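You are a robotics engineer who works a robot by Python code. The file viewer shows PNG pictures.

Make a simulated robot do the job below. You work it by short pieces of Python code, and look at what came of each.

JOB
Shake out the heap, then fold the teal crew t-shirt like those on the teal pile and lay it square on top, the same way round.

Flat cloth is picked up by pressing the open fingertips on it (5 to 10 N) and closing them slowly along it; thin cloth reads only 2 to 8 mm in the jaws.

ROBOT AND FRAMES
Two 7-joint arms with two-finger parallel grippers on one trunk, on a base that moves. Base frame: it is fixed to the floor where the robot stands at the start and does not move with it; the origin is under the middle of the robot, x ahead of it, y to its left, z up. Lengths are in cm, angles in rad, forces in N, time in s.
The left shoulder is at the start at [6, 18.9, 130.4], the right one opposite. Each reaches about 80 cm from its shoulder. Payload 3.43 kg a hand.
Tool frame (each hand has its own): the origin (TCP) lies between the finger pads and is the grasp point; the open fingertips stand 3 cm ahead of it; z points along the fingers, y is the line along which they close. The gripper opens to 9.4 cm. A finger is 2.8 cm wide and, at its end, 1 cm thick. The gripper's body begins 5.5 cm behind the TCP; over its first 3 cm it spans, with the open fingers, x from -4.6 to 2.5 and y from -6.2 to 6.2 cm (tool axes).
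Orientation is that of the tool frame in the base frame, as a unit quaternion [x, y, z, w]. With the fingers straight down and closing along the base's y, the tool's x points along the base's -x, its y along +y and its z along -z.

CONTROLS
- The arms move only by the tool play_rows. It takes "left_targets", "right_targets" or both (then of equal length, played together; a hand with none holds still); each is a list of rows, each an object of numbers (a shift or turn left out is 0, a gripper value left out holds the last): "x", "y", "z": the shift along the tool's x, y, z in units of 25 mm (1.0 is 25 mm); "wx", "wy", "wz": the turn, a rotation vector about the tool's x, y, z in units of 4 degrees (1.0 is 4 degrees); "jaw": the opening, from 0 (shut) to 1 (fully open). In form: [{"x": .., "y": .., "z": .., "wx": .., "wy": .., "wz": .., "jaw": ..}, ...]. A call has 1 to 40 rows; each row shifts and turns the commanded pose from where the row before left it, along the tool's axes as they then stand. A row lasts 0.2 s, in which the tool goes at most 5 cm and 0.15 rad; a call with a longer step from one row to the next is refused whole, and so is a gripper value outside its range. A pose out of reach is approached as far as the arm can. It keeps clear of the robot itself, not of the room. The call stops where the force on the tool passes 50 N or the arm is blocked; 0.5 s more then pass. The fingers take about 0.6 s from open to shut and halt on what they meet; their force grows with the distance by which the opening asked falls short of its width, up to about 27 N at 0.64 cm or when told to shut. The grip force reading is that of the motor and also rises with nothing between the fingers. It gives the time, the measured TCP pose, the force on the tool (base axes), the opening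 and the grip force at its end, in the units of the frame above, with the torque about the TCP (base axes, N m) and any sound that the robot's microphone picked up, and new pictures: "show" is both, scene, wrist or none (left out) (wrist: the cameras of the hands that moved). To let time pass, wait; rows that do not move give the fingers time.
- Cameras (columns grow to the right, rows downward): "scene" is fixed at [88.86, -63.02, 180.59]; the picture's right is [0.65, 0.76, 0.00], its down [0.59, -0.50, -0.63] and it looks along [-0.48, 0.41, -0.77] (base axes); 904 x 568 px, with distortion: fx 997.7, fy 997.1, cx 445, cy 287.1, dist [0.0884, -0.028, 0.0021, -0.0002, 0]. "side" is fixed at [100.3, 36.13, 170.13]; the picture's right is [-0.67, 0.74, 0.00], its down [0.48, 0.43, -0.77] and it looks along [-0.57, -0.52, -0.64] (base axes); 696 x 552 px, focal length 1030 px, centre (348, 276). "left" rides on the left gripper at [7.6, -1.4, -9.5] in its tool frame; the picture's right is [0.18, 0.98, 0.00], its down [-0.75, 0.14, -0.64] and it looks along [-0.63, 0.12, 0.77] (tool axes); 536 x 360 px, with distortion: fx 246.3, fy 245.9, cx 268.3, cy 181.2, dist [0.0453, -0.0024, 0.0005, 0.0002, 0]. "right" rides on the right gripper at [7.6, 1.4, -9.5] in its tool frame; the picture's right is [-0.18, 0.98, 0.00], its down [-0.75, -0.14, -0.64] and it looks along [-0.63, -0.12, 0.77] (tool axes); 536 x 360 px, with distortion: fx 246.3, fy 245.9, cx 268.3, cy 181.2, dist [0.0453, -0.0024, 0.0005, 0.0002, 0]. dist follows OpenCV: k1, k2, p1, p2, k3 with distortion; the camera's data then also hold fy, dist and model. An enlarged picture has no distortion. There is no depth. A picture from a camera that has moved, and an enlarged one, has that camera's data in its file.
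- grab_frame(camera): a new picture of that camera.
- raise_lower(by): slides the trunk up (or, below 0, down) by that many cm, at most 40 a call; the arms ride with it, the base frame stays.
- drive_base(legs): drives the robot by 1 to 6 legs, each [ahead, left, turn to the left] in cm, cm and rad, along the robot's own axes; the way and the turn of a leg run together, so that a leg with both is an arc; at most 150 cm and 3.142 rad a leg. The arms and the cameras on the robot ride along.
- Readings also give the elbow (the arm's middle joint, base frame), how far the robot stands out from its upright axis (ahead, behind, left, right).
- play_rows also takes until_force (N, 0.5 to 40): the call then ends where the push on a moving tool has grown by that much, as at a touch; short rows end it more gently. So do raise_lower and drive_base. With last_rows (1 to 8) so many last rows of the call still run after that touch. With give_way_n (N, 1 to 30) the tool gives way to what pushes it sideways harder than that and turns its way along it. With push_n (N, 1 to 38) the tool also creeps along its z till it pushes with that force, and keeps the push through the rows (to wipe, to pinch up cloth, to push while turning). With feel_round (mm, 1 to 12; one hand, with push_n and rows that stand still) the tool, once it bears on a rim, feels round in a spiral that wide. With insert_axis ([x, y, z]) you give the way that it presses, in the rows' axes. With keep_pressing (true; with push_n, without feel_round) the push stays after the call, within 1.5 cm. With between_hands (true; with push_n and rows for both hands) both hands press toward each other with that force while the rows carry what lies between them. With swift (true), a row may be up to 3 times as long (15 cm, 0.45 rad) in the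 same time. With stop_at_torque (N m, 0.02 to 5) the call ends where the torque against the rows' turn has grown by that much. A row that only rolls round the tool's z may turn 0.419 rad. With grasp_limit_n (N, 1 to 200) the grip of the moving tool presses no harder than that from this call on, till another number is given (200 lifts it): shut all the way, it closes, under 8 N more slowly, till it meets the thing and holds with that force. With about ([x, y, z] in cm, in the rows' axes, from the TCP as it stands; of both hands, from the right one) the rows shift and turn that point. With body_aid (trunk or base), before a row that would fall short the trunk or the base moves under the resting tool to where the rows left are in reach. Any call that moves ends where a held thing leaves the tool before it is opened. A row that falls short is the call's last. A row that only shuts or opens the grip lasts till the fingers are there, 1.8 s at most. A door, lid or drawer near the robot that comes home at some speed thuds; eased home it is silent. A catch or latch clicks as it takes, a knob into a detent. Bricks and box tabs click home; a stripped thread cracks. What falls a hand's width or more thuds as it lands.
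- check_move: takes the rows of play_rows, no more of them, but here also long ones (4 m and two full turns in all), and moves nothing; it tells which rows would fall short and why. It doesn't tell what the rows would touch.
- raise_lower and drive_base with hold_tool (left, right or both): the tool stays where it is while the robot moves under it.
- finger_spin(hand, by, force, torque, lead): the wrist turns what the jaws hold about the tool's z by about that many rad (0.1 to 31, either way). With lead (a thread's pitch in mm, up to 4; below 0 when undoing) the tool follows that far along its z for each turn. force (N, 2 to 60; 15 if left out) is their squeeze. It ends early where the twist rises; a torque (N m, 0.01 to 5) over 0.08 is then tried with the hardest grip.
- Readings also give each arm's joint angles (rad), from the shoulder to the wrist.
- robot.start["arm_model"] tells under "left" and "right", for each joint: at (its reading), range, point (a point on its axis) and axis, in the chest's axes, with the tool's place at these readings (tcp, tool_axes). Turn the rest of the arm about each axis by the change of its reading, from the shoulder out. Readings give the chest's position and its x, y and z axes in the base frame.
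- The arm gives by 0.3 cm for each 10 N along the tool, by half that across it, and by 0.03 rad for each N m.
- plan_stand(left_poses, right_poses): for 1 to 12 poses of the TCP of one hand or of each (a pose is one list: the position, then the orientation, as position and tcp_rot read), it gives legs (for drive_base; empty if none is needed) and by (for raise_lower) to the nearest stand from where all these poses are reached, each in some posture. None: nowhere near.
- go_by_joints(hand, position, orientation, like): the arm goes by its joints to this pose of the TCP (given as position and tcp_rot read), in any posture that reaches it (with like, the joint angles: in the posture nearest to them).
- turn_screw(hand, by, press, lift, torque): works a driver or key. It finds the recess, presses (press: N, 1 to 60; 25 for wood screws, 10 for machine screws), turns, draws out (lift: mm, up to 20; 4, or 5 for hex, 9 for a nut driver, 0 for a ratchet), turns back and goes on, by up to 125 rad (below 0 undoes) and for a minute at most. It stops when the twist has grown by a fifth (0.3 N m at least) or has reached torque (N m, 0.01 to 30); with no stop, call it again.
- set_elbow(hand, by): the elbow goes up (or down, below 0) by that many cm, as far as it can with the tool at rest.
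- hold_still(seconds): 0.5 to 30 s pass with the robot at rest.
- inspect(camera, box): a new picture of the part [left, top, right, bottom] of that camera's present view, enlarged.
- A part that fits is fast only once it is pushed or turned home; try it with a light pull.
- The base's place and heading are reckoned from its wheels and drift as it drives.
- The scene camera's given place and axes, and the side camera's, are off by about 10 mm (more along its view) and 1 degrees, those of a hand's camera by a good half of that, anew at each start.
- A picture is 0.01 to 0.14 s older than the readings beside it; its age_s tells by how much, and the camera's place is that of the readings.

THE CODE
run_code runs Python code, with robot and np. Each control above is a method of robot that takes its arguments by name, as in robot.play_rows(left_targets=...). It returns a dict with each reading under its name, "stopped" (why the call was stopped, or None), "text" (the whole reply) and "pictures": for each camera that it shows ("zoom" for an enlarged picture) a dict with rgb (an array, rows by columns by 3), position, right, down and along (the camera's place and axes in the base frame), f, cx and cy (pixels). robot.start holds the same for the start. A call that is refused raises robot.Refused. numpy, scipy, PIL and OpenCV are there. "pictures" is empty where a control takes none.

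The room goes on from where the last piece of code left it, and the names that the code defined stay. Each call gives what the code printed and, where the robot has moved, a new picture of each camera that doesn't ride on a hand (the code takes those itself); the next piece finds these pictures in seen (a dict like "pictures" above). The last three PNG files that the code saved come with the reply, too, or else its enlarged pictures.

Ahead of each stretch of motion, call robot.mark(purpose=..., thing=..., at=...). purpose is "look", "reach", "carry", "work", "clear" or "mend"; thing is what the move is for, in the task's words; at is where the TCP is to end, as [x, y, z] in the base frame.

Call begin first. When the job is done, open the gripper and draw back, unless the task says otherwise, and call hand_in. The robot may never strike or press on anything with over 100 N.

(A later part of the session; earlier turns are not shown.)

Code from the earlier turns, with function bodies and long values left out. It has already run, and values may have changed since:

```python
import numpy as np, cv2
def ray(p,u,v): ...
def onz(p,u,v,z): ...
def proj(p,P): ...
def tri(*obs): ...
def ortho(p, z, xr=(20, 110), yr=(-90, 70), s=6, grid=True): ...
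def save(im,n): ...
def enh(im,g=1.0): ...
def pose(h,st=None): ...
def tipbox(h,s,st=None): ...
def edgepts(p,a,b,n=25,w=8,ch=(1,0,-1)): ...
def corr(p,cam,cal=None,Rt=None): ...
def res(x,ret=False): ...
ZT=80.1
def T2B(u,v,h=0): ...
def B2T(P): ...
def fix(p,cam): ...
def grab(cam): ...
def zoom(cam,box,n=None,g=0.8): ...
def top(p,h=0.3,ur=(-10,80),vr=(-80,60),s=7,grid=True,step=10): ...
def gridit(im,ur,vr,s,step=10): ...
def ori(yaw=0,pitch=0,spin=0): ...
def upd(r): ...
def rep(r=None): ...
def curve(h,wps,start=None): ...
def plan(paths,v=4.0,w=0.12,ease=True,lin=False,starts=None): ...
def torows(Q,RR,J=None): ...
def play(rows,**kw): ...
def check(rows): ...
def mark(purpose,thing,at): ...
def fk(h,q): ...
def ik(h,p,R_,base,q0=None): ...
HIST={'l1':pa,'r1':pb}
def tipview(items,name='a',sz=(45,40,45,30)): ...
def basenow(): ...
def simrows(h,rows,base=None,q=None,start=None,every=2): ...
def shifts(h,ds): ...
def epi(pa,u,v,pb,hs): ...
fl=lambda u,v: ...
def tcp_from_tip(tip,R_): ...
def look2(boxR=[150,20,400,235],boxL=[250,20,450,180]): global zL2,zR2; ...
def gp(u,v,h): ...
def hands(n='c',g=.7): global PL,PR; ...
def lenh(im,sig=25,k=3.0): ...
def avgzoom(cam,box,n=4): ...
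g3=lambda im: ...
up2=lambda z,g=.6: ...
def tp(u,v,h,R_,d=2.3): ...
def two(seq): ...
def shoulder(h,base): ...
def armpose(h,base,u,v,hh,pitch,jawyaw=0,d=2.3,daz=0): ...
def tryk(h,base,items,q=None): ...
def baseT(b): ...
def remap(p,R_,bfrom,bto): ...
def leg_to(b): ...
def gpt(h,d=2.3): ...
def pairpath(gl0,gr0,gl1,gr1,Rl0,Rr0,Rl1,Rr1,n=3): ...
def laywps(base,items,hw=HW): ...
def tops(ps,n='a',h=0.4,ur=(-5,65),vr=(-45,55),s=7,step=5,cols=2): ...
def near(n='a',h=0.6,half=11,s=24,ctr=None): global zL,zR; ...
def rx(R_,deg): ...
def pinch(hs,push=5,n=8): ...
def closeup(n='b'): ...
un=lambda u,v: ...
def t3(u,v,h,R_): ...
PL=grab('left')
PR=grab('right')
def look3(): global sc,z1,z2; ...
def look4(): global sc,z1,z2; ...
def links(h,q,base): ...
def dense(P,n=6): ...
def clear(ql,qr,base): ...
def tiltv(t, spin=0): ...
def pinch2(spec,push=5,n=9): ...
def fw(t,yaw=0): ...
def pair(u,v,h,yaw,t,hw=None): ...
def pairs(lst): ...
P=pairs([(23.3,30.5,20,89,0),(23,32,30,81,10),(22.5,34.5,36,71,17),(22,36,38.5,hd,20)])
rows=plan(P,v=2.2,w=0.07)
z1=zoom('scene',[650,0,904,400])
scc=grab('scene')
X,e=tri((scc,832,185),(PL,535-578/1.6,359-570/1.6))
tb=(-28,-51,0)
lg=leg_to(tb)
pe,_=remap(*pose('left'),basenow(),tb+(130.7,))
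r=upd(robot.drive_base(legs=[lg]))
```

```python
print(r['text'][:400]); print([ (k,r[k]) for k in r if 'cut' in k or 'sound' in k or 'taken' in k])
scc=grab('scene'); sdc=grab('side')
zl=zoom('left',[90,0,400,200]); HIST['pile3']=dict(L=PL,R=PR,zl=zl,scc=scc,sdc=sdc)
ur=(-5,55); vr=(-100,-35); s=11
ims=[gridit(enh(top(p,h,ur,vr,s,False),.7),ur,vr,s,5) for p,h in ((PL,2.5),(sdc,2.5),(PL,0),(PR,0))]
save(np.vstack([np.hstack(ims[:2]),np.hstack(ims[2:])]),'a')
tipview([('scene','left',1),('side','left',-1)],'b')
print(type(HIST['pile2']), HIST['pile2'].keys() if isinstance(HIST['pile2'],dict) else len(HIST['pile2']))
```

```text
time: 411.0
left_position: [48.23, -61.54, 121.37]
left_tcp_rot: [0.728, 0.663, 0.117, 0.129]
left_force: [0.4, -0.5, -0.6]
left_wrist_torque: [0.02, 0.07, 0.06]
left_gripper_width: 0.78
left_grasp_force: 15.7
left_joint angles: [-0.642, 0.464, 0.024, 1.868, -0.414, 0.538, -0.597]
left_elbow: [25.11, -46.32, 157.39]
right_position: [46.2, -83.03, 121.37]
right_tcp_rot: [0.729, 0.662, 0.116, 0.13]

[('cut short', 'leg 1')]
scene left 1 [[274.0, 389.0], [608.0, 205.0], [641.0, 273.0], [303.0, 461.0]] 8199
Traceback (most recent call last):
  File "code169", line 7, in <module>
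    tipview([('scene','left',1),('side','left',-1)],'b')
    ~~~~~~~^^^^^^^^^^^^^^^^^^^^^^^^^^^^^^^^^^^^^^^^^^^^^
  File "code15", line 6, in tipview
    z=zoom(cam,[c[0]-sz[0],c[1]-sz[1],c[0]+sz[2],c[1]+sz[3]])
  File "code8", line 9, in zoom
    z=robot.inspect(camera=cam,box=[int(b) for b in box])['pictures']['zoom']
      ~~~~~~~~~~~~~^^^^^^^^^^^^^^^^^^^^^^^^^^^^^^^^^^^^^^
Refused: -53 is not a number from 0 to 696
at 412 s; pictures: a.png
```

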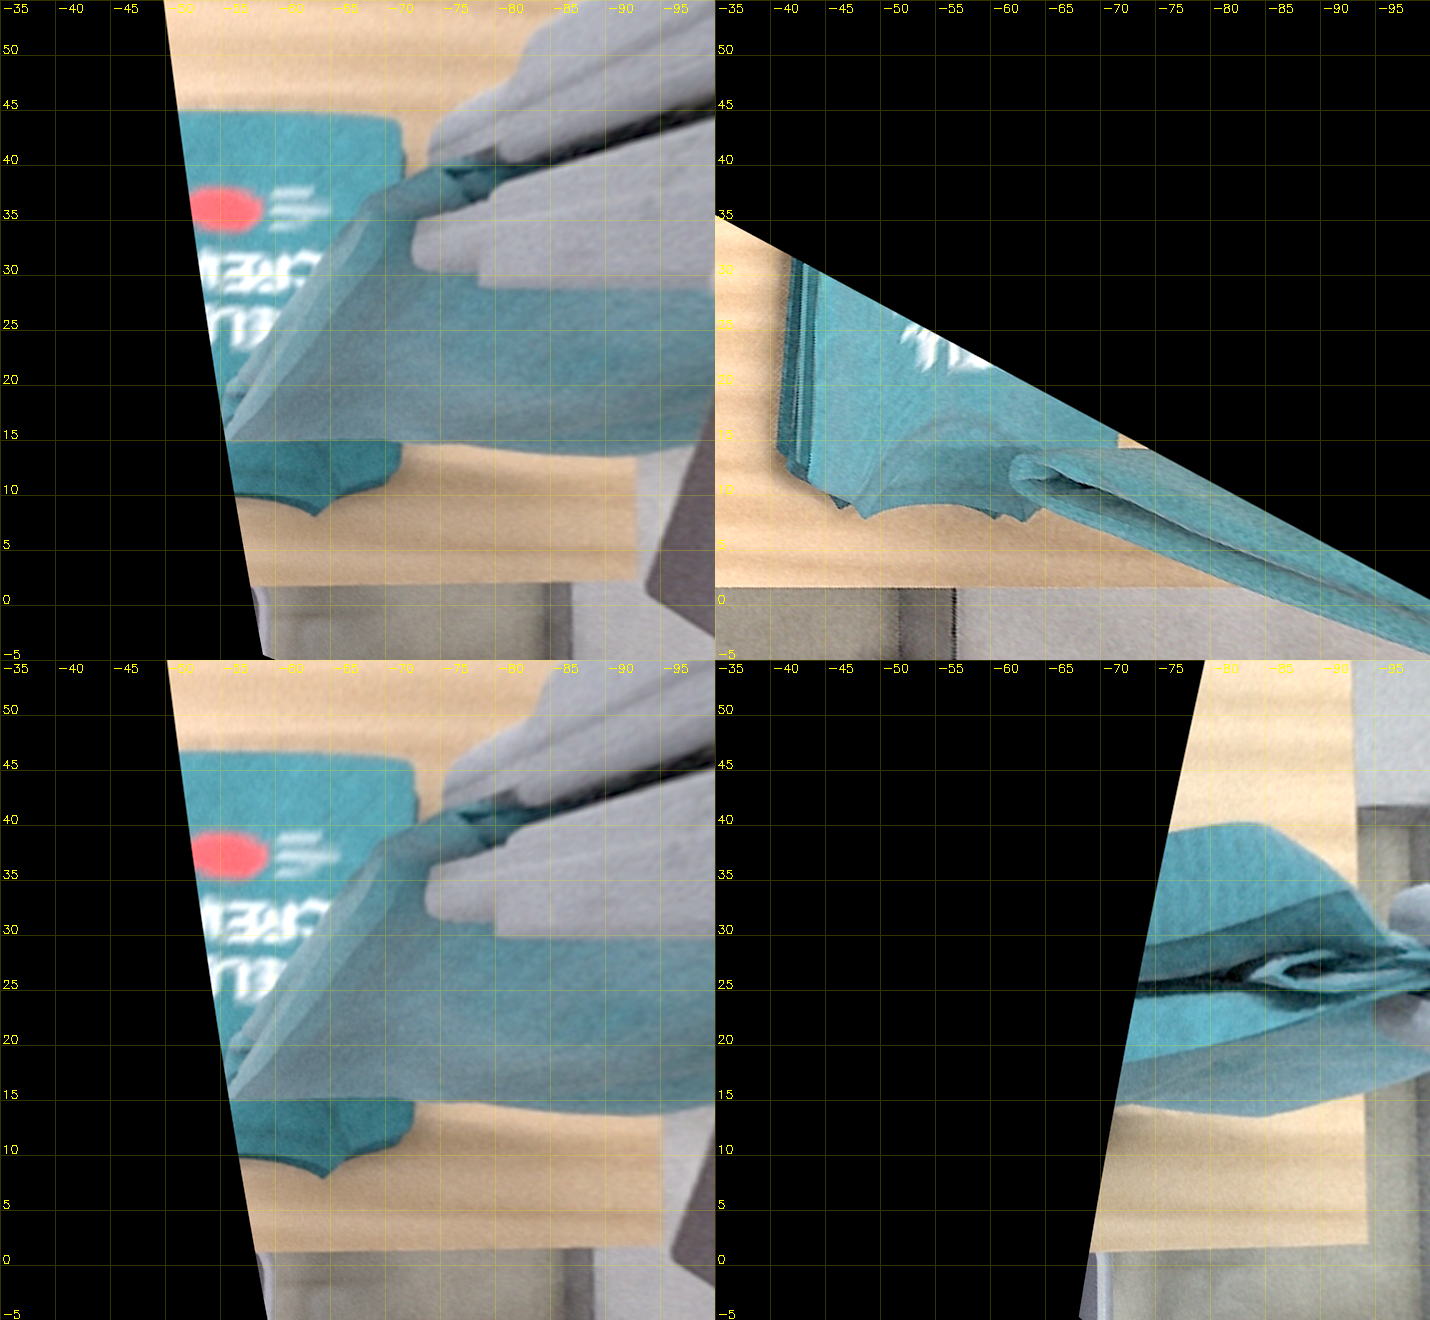

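```python
print(r['text'][-700:])
P=pairs([(33,-60,38,-0.5,25),(45,-56.2,36.0,-1,33)])
rows=plan(P,v=2.0,w=0.07); c=check(rows); print(len(rows['left']),c)
if 'every row' in c:
    mark('carry',"teal crew t-shirt: over the pile's far edge",P['left'][-1][0]); r=play(rows); rep(r)
    import time; time.sleep(1.5)
    hands('a')
    zl=zoom('left',[120,0,420,200]); zr=zoom('right',[120,0,420,200])
    ur=(0,60); vr=(-85,-35); s=13
    save(np.hstack([gridit(enh(top(p,h,ur,vr,s,False),.7),ur,vr,s,5) for p,h in ((PL,3),(PR,3))]),'b')
```

```text
p_force: 15.7
left_joint angles: [-0.642, 0.464, 0.024, 1.868, -0.414, 0.538, -0.597]
left_elbow: [25.11, -46.32, 157.39]
right_position: [46.2, -83.03, 121.37]
right_tcp_rot: [0.729, 0.662, 0.116, 0.13]
right_force: [-0.6, -0.2, -0.6]
right_wrist_torque: [0.02, -0.07, 0.14]
right_gripper_width: 0.82
right_grasp_force: 26.0
right_joint angles: [0.227, 0.016, 0.529, 1.861, 0.188, 0.398, 1.183]
right_elbow: [19.4, -75.6, 158.41]
trunk travel left (down, up): [-88.0, 11.0]
robot x, y, heading: [4.57, -52.97, -0.093]
stands out: [47.0, 24.0, 28.0, 31.0]
chest position: [4.42, -52.82, 130.72]
chest axes: [[0.9956, -0.0934, -0.001], [0.0934, 0.9956, 0.0009], [0.0009, -0.001, 1.0]]
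cut short: leg 1
17 every row is in reach
stopped: None | sound: []
left T [ 43.5 -45.4  38.6] z [ 0.54 -0.06 -0.84] y [ 0.84 -0.09  0.54] F [0.2, -0.6, -0.9] w 0.78 g 16.0 q [-0.213, 1.107, -0.124, 1.0, -0.188, 0.6, -1.248]
right T [ 43.2 -67.   38.5] z [ 0.54 -0.06 -0.84] y [ 0.83 -0.09  0.54] F [-0.2, 0.3, -0.5] w 0.82 g 25.4 q [-0.08, 0.895, 0.218, 0.901, -0.101, 0.553, 1.735]
t 416.8 base [4.58, -52.97, -0.093] chest [4.69, -52.79, 130.72]
at 418 s; pictures: scene, side, a.png, b.png
```

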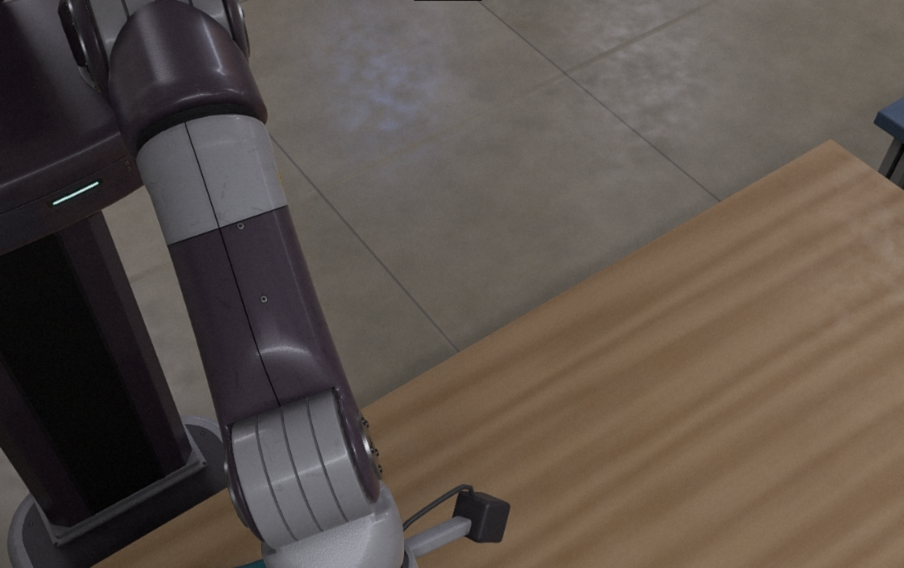

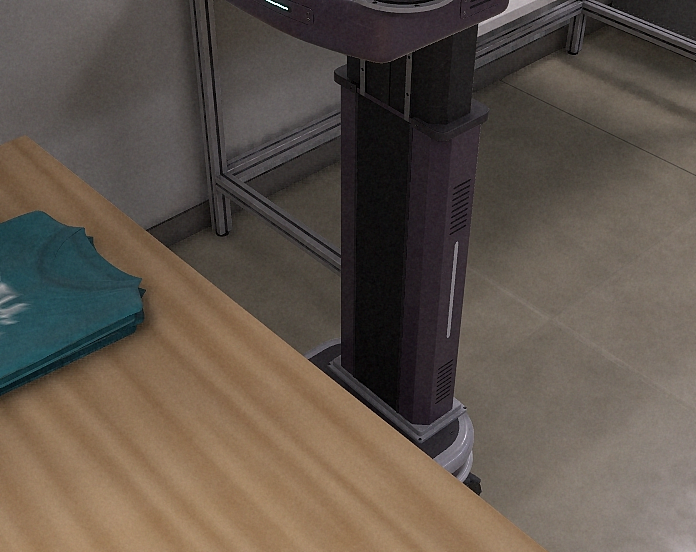

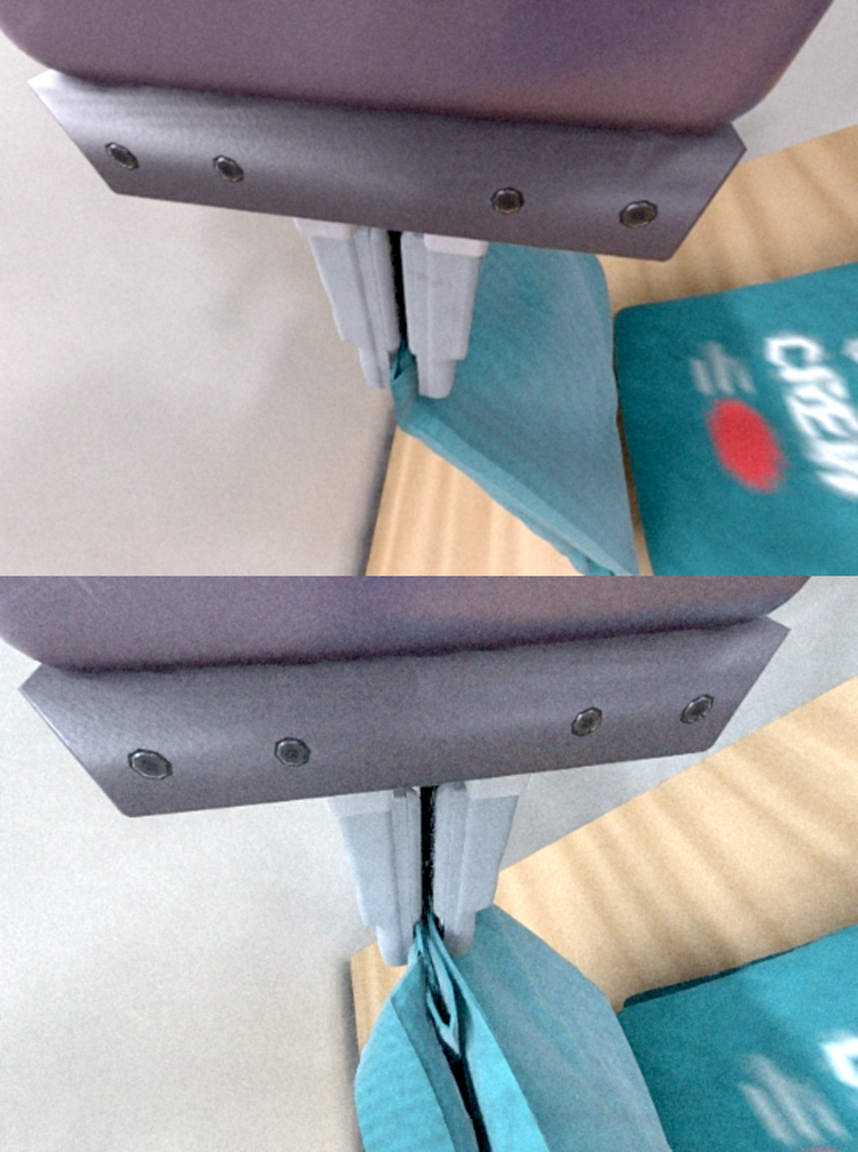

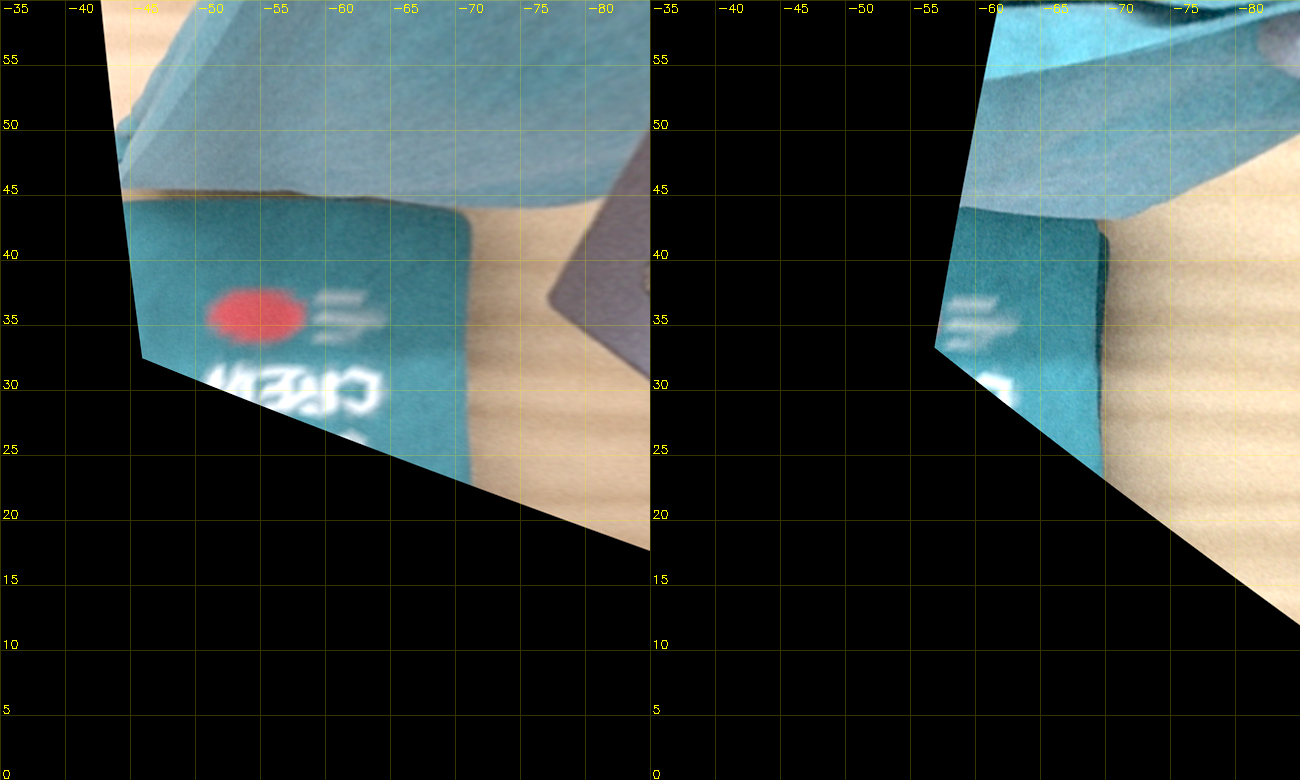

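```python
P=pairs([(44.0,-55.7,34.2,-1,31),(41.5,-55.6,31.6,-1,27),(38,-55.6,28.2,-1,22),(34.5,-55.6,24.8,-1,16)])
rows=plan(P,v=1.2,w=0.05); c=check(rows); print(len(rows['left']),c)
def pileview(n='b',h=3.5,ur=(0,55),vr=(-80,-32),s=14):
    save(np.hstack([gridit(enh(top(p,h,ur,vr,s,False),.7),ur,vr,s,5) for p in (PL,PR)]),n)
if 'every row' in c:
    mark('carry',"teal crew t-shirt: lay it on the teal pile",pair(15.8,-55.6,4.5,-1,0)[0][0]); r=play(rows); rep(r)
    hands('a'); pileview()
```

```text
14 every row is in reach
stopped: None | sound: []
left T [ 33.9 -44.8  27.7] z [ 0.28 -0.03 -0.96] y [ 0.95 -0.11  0.28] F [0.0, -0.5, -0.5] w 0.78 g 16.0 q [-0.222, 1.035, 0.024, 1.265, -0.11, 0.536, -1.279]
right T [ 33.5 -66.4  27.7] z [ 0.27 -0.03 -0.96] y [ 0.96 -0.1   0.27] F [-0.3, 0.1, -0.6] w 0.82 g 26.3 q [-0.094, 0.841, 0.37, 1.115, -0.058, 0.536, 1.721]
t 421.0 base [4.58, -52.97, -0.093] chest [4.65, -52.76, 130.72]
at 421 s; pictures: scene, side, a.png, b.png
```

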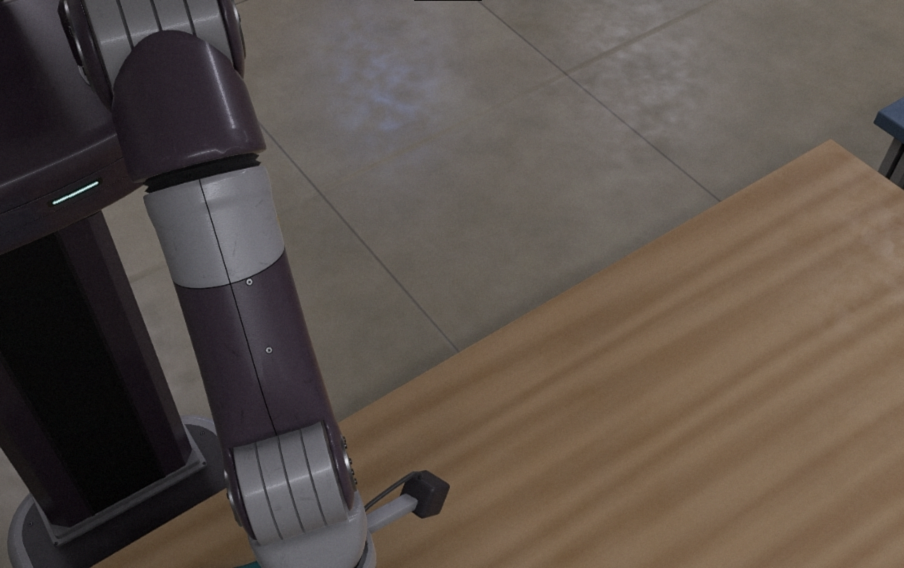

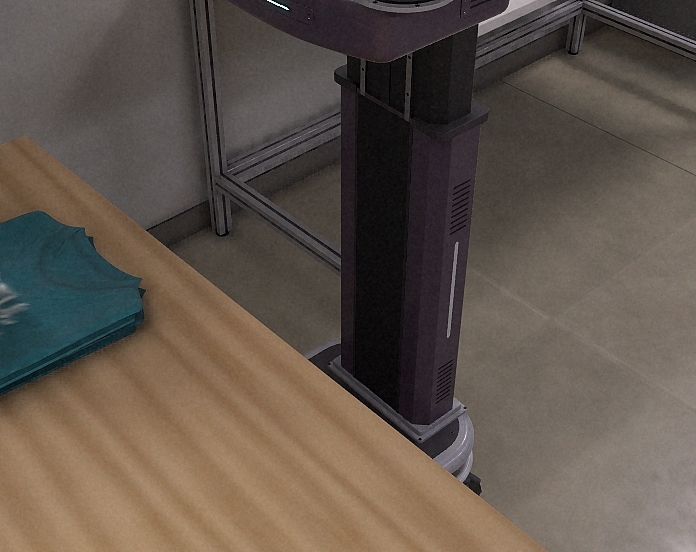

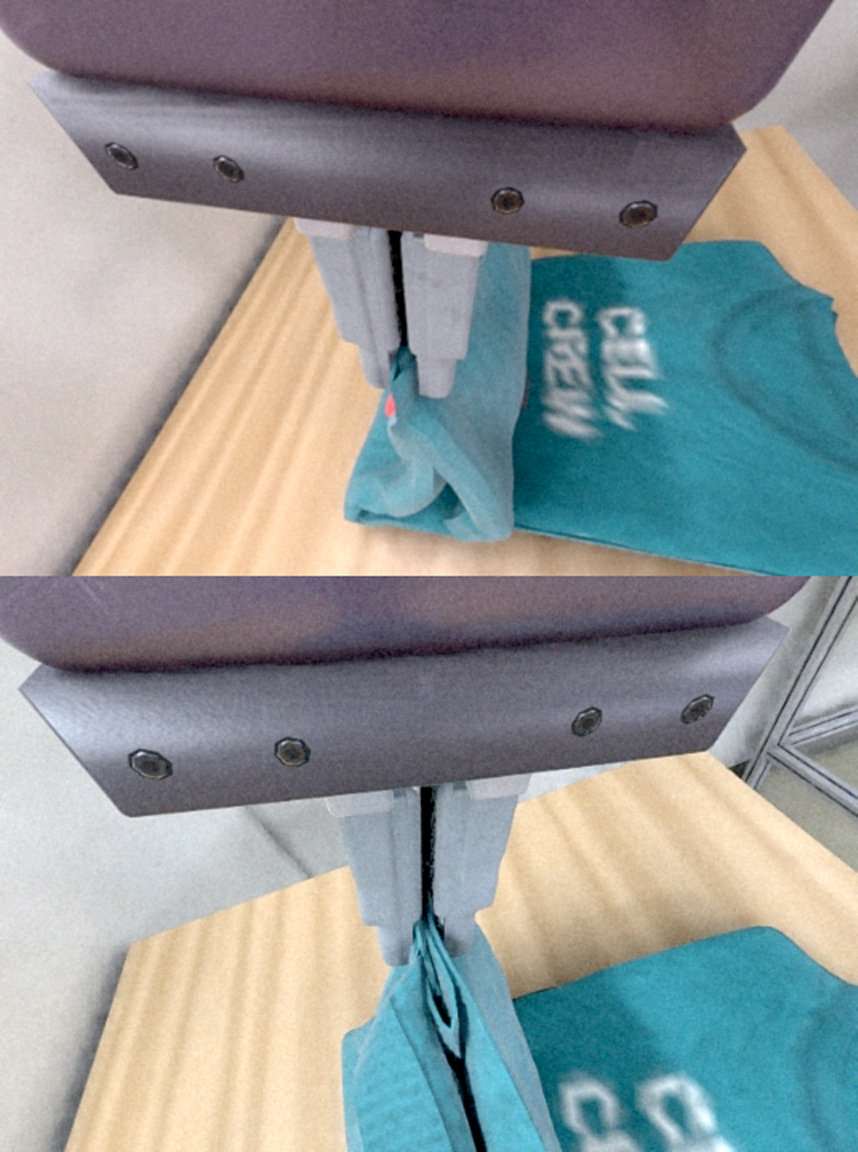

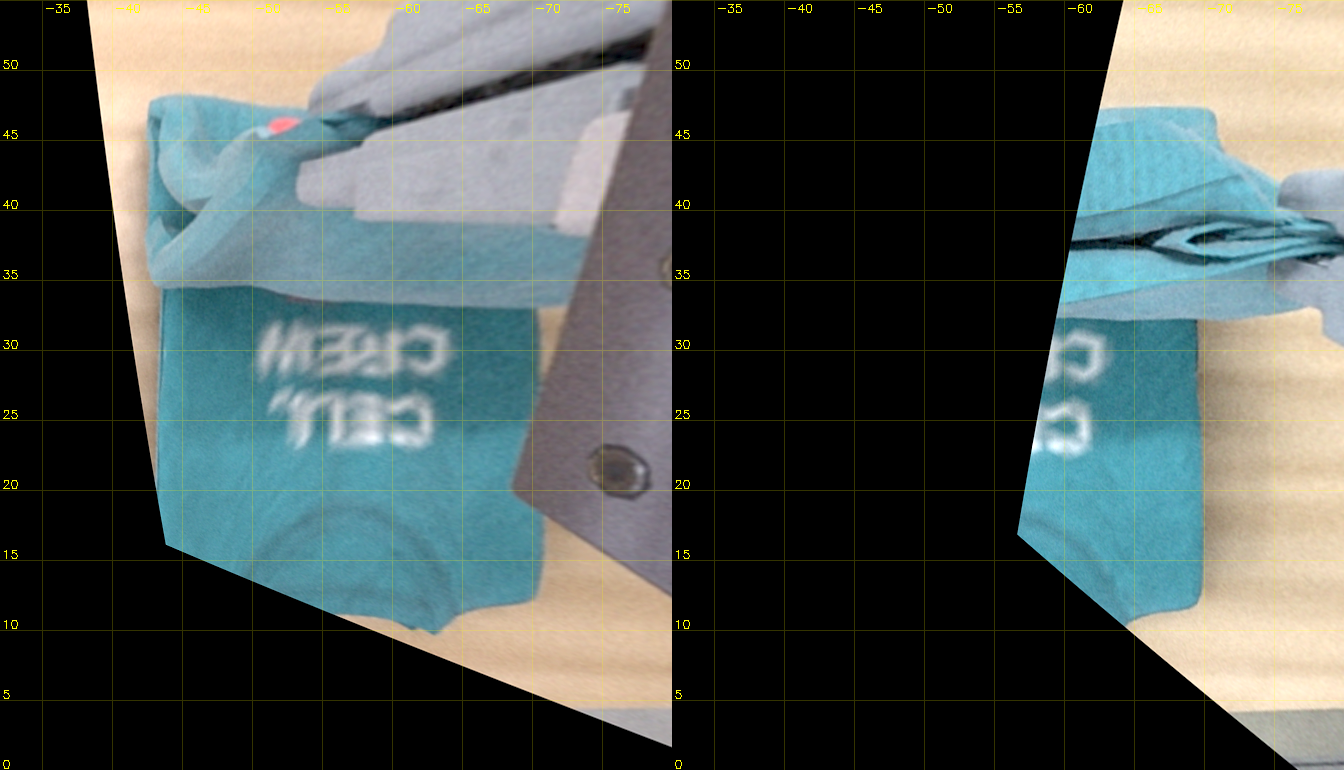

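```python
P=pairs([(27.5,-55.7,22.6,-1,8)])
rows=plan(P,v=1.0,w=0.05); c=check(rows); print(len(rows['left']),c)
if 'every row' in c:
    r=play(rows); rep(r)
    hands('a'); pileview(h=5)
    zl=zoom('left',[130,0,430,150]); save(cv2.resize(enh(zl['rgb'][::-1,::-1],.7),None,fx=2,fy=2,interpolation=cv2.INTER_CUBIC),'c')
```

```text
9 every row is in reach
stopped: None | sound: []
left T [ 27.2 -44.8  25.5] z [ 0.13 -0.01 -0.99] y [ 0.99 -0.1   0.13] F [0.3, -0.3, -0.4] w 0.78 g 16.4 q [-0.241, 0.942, 0.096, 1.431, -0.059, 0.539, -1.29]
right T [ 26.9 -66.6  25.6] z [ 0.14 -0.01 -0.99] y [ 0.98 -0.11  0.14] F [-0.3, 0.3, -0.7] w 0.82 g 26.0 q [-0.099, 0.735, 0.456, 1.283, -0.031, 0.524, 1.714]
t 423.7 base [4.58, -52.97, -0.093] chest [4.64, -52.77, 130.72]
at 425 s; pictures: scene, side, a.png, b.png, c.png
```

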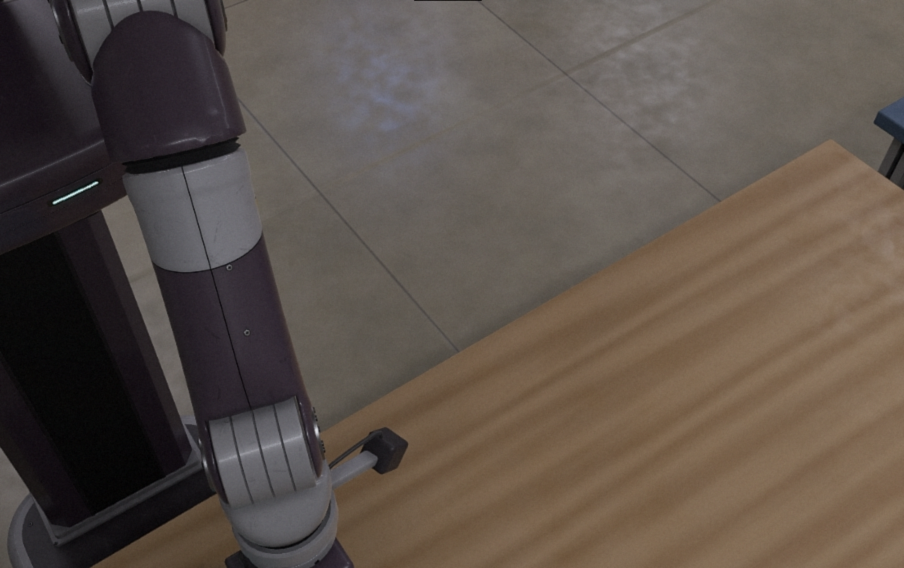

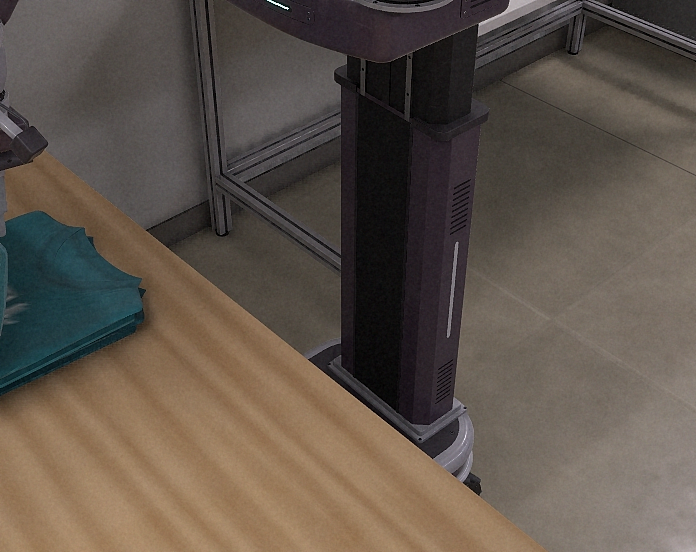

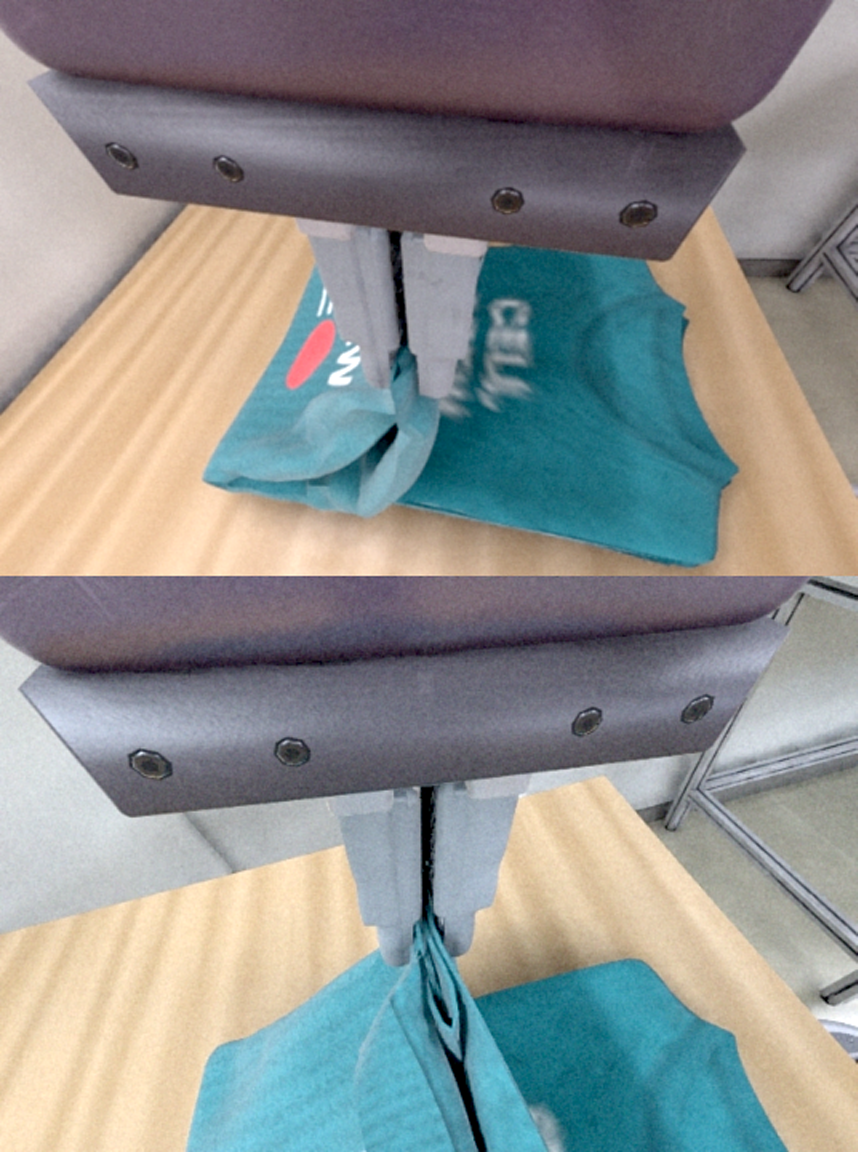

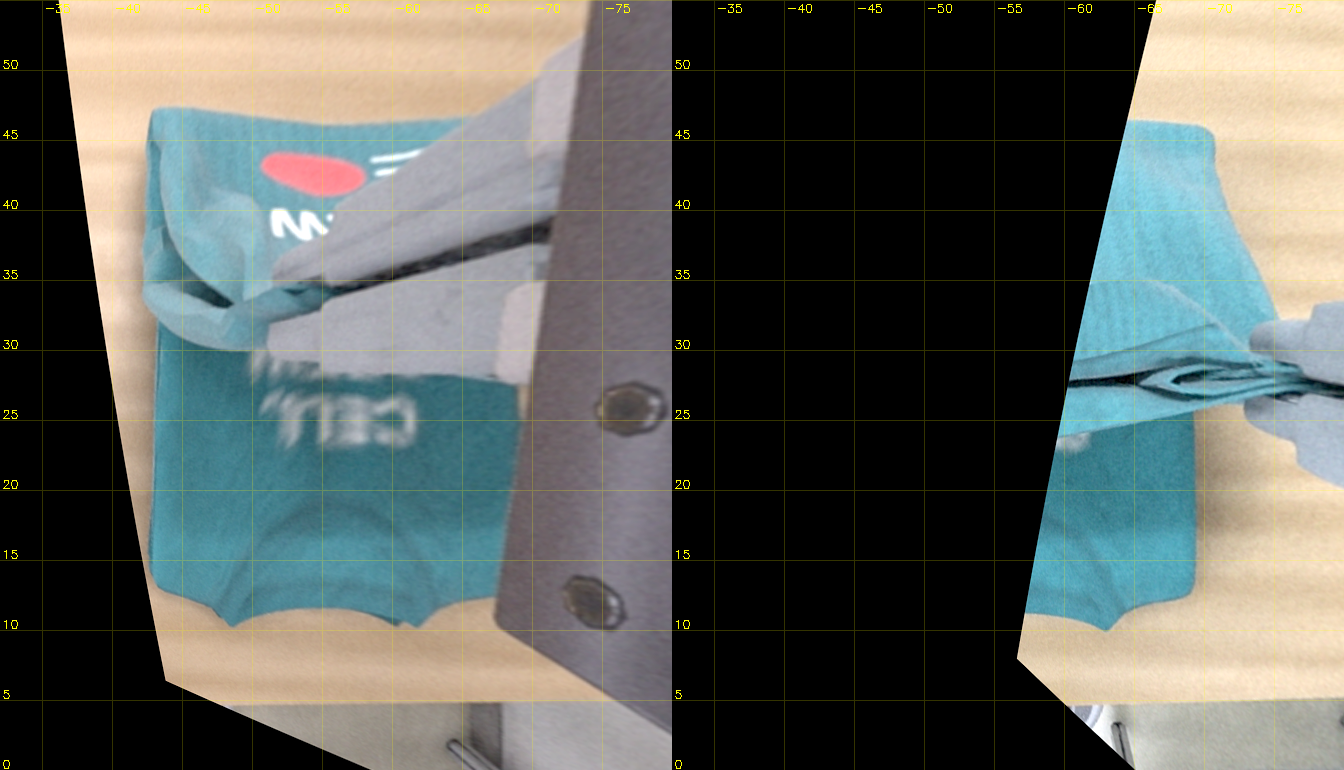

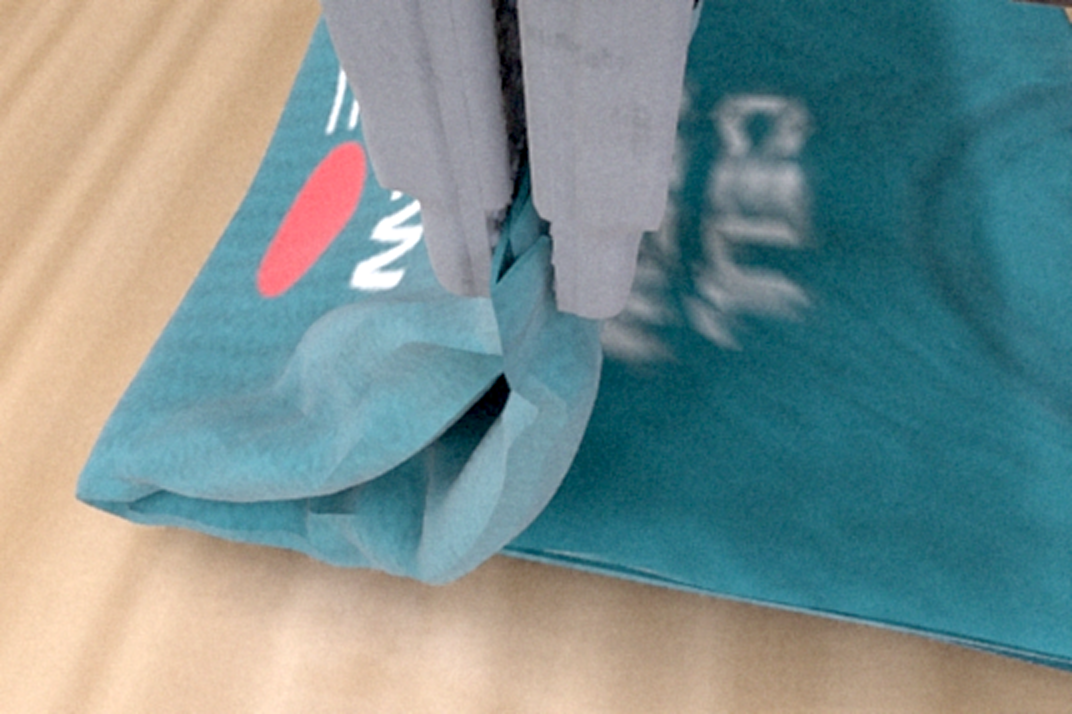

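```python
P=pairs([(24.0,-55.8,22.2,-1,5)])
rows=plan(P,v=0.7,w=0.05); c=check(rows); print(len(rows['left']),c)
if 'every row' in c:
    r=play(rows); rep(r)
    prevL,prevR=PL,PR
    hands('a'); pileview(h=5)
    zl=zoom('left',[130,0,460,170]); save(cv2.resize(enh(zl['rgb'][::-1,::-1],.7),None,fx=2,fy=2,interpolation=cv2.INTER_CUBIC),'c')
```

```text
7 every row is in reach
stopped: None | sound: []
left T [ 23.9 -45.   25.2] z [ 0.09 -0.   -1.  ] y [ 0.99 -0.11  0.09] F [0.1, -0.5, -0.7] w 0.78 g 15.9 q [-0.26, 0.881, 0.136, 1.531, -0.054, 0.51, -1.283]
right T [ 23.5 -66.7  25.2] z [ 0.08 -0.01 -1.  ] y [ 0.99 -0.11  0.08] F [-0.1, 0.1, -0.9] w 0.82 g 25.7 q [-0.103, 0.674, 0.496, 1.372, -0.031, 0.517, 1.719]
t 427.5 base [4.58, -52.97, -0.093] chest [4.64, -52.75, 130.73]
at 428 s; pictures: scene, side, a.png, b.png, c.png
```

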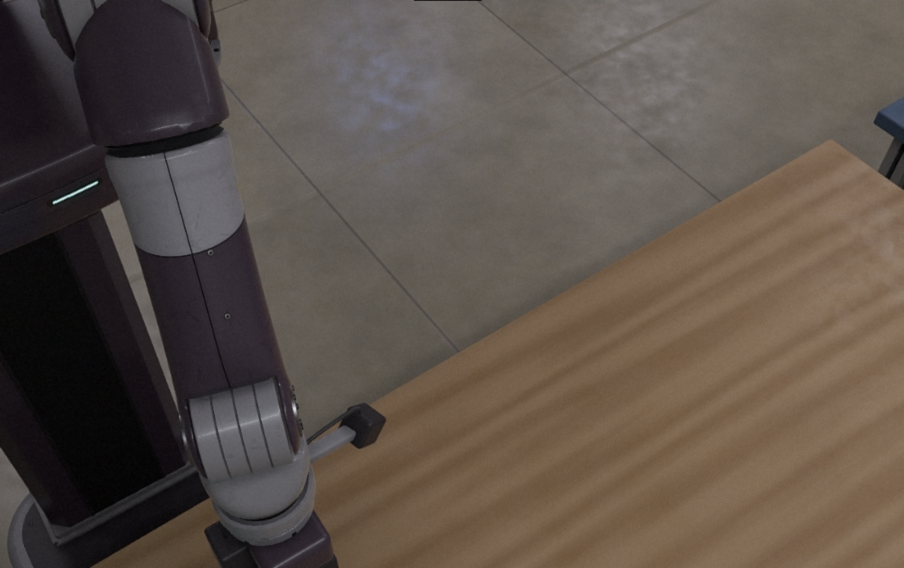

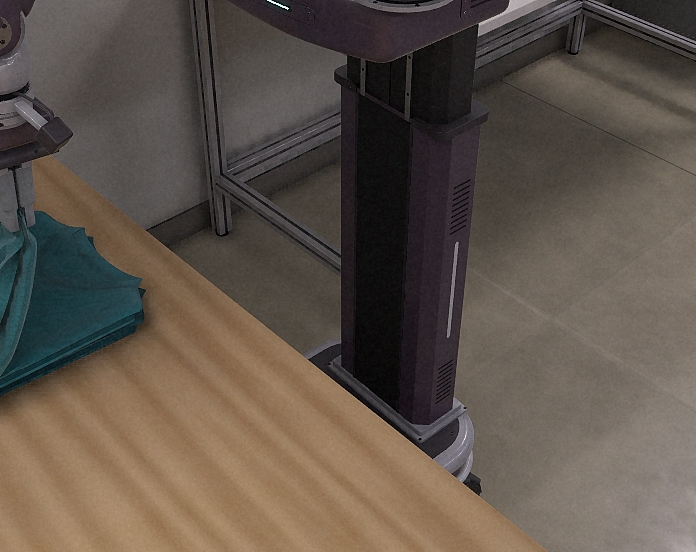

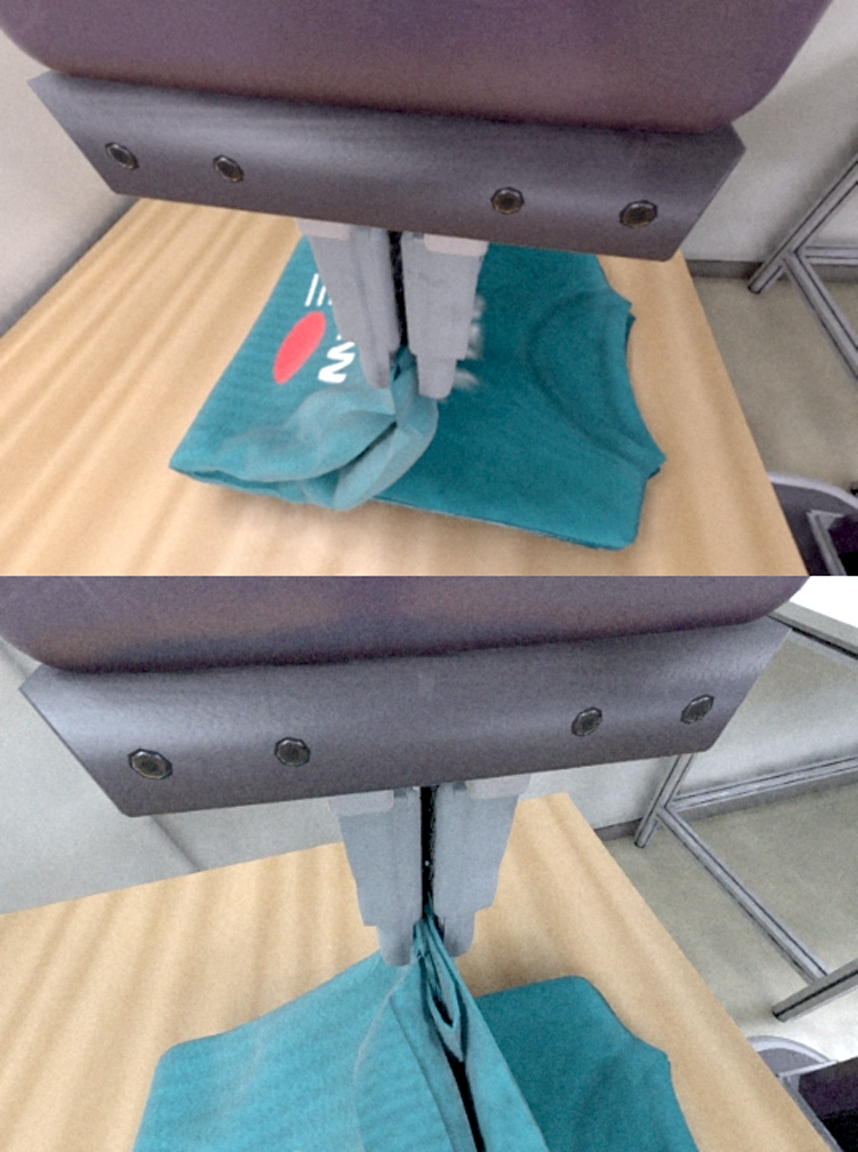

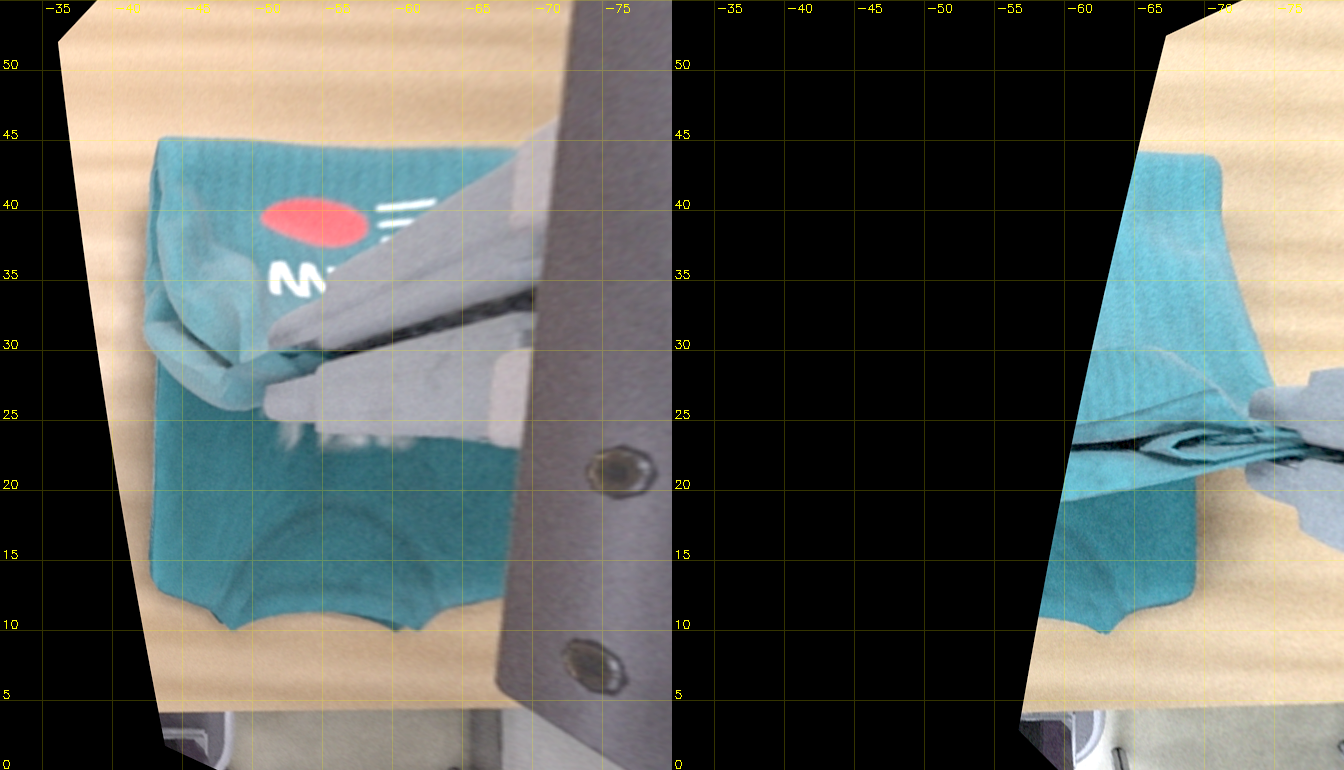

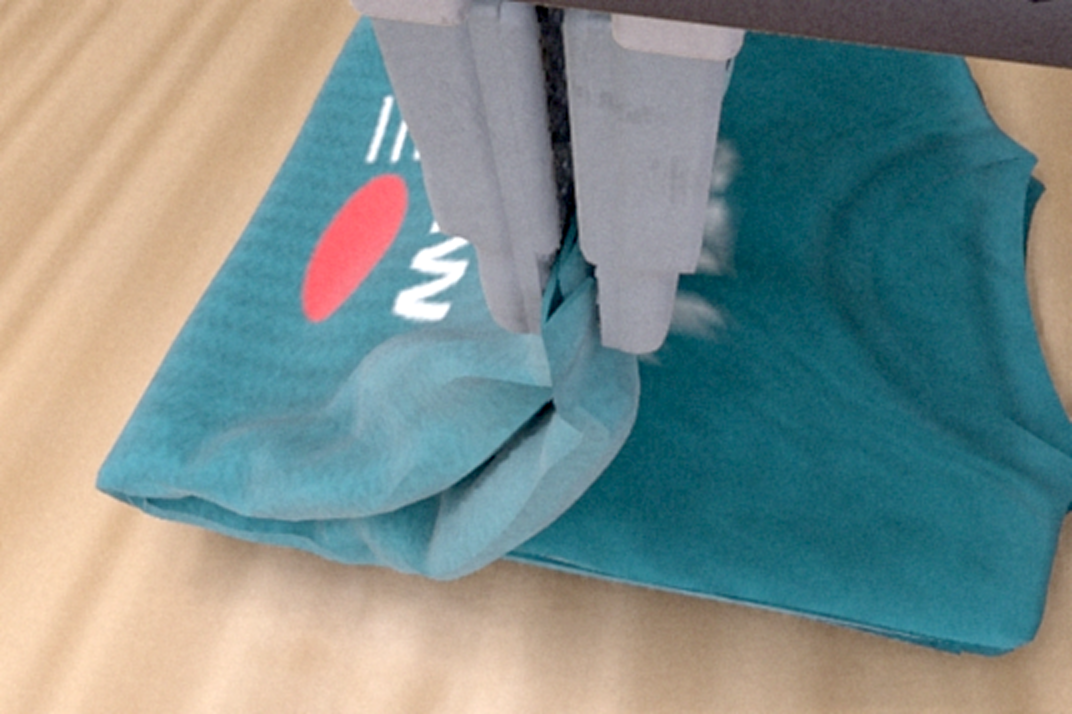

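```python
P=pairs([(19.6,-55.8,15,-1,4),(16.8,-55.8,8.6,-1,2)])
rows=plan(P,v=1.3,w=0.05); c=check(rows); print(len(rows['left']),c)
if 'every row' in c:
    r=play(rows); rep(r)
    hands('a'); pileview(h=4)
    zs=zoom('side',[0,200,200,420]); save(enh(zs['rgb'],.6),'c')
```

```text
14 every row is in reach
stopped: None | sound: []
left T [ 17.  -45.   11.6] z [ 0.04 -0.01 -1.  ] y [ 0.99 -0.11  0.04] F [-0.1, 0.1, 0.2] w 0.74 g 15.7 q [-0.295, 1.082, 0.295, 1.529, -0.049, 0.195, -1.241]
right T [ 16.6 -66.6  11.5] z [ 0.04  0.   -1.  ] y [ 0.99 -0.11  0.04] F [-0.2, 0.0, -0.1] w 0.82 g 26.3 q [-0.115, 0.89, 0.66, 1.353, -0.005, 0.201, 1.705]
t 431.6 base [4.58, -52.97, -0.093] chest [4.6, -52.74, 130.74]
at 432 s; pictures: scene, side, a.png, b.png, c.png
```

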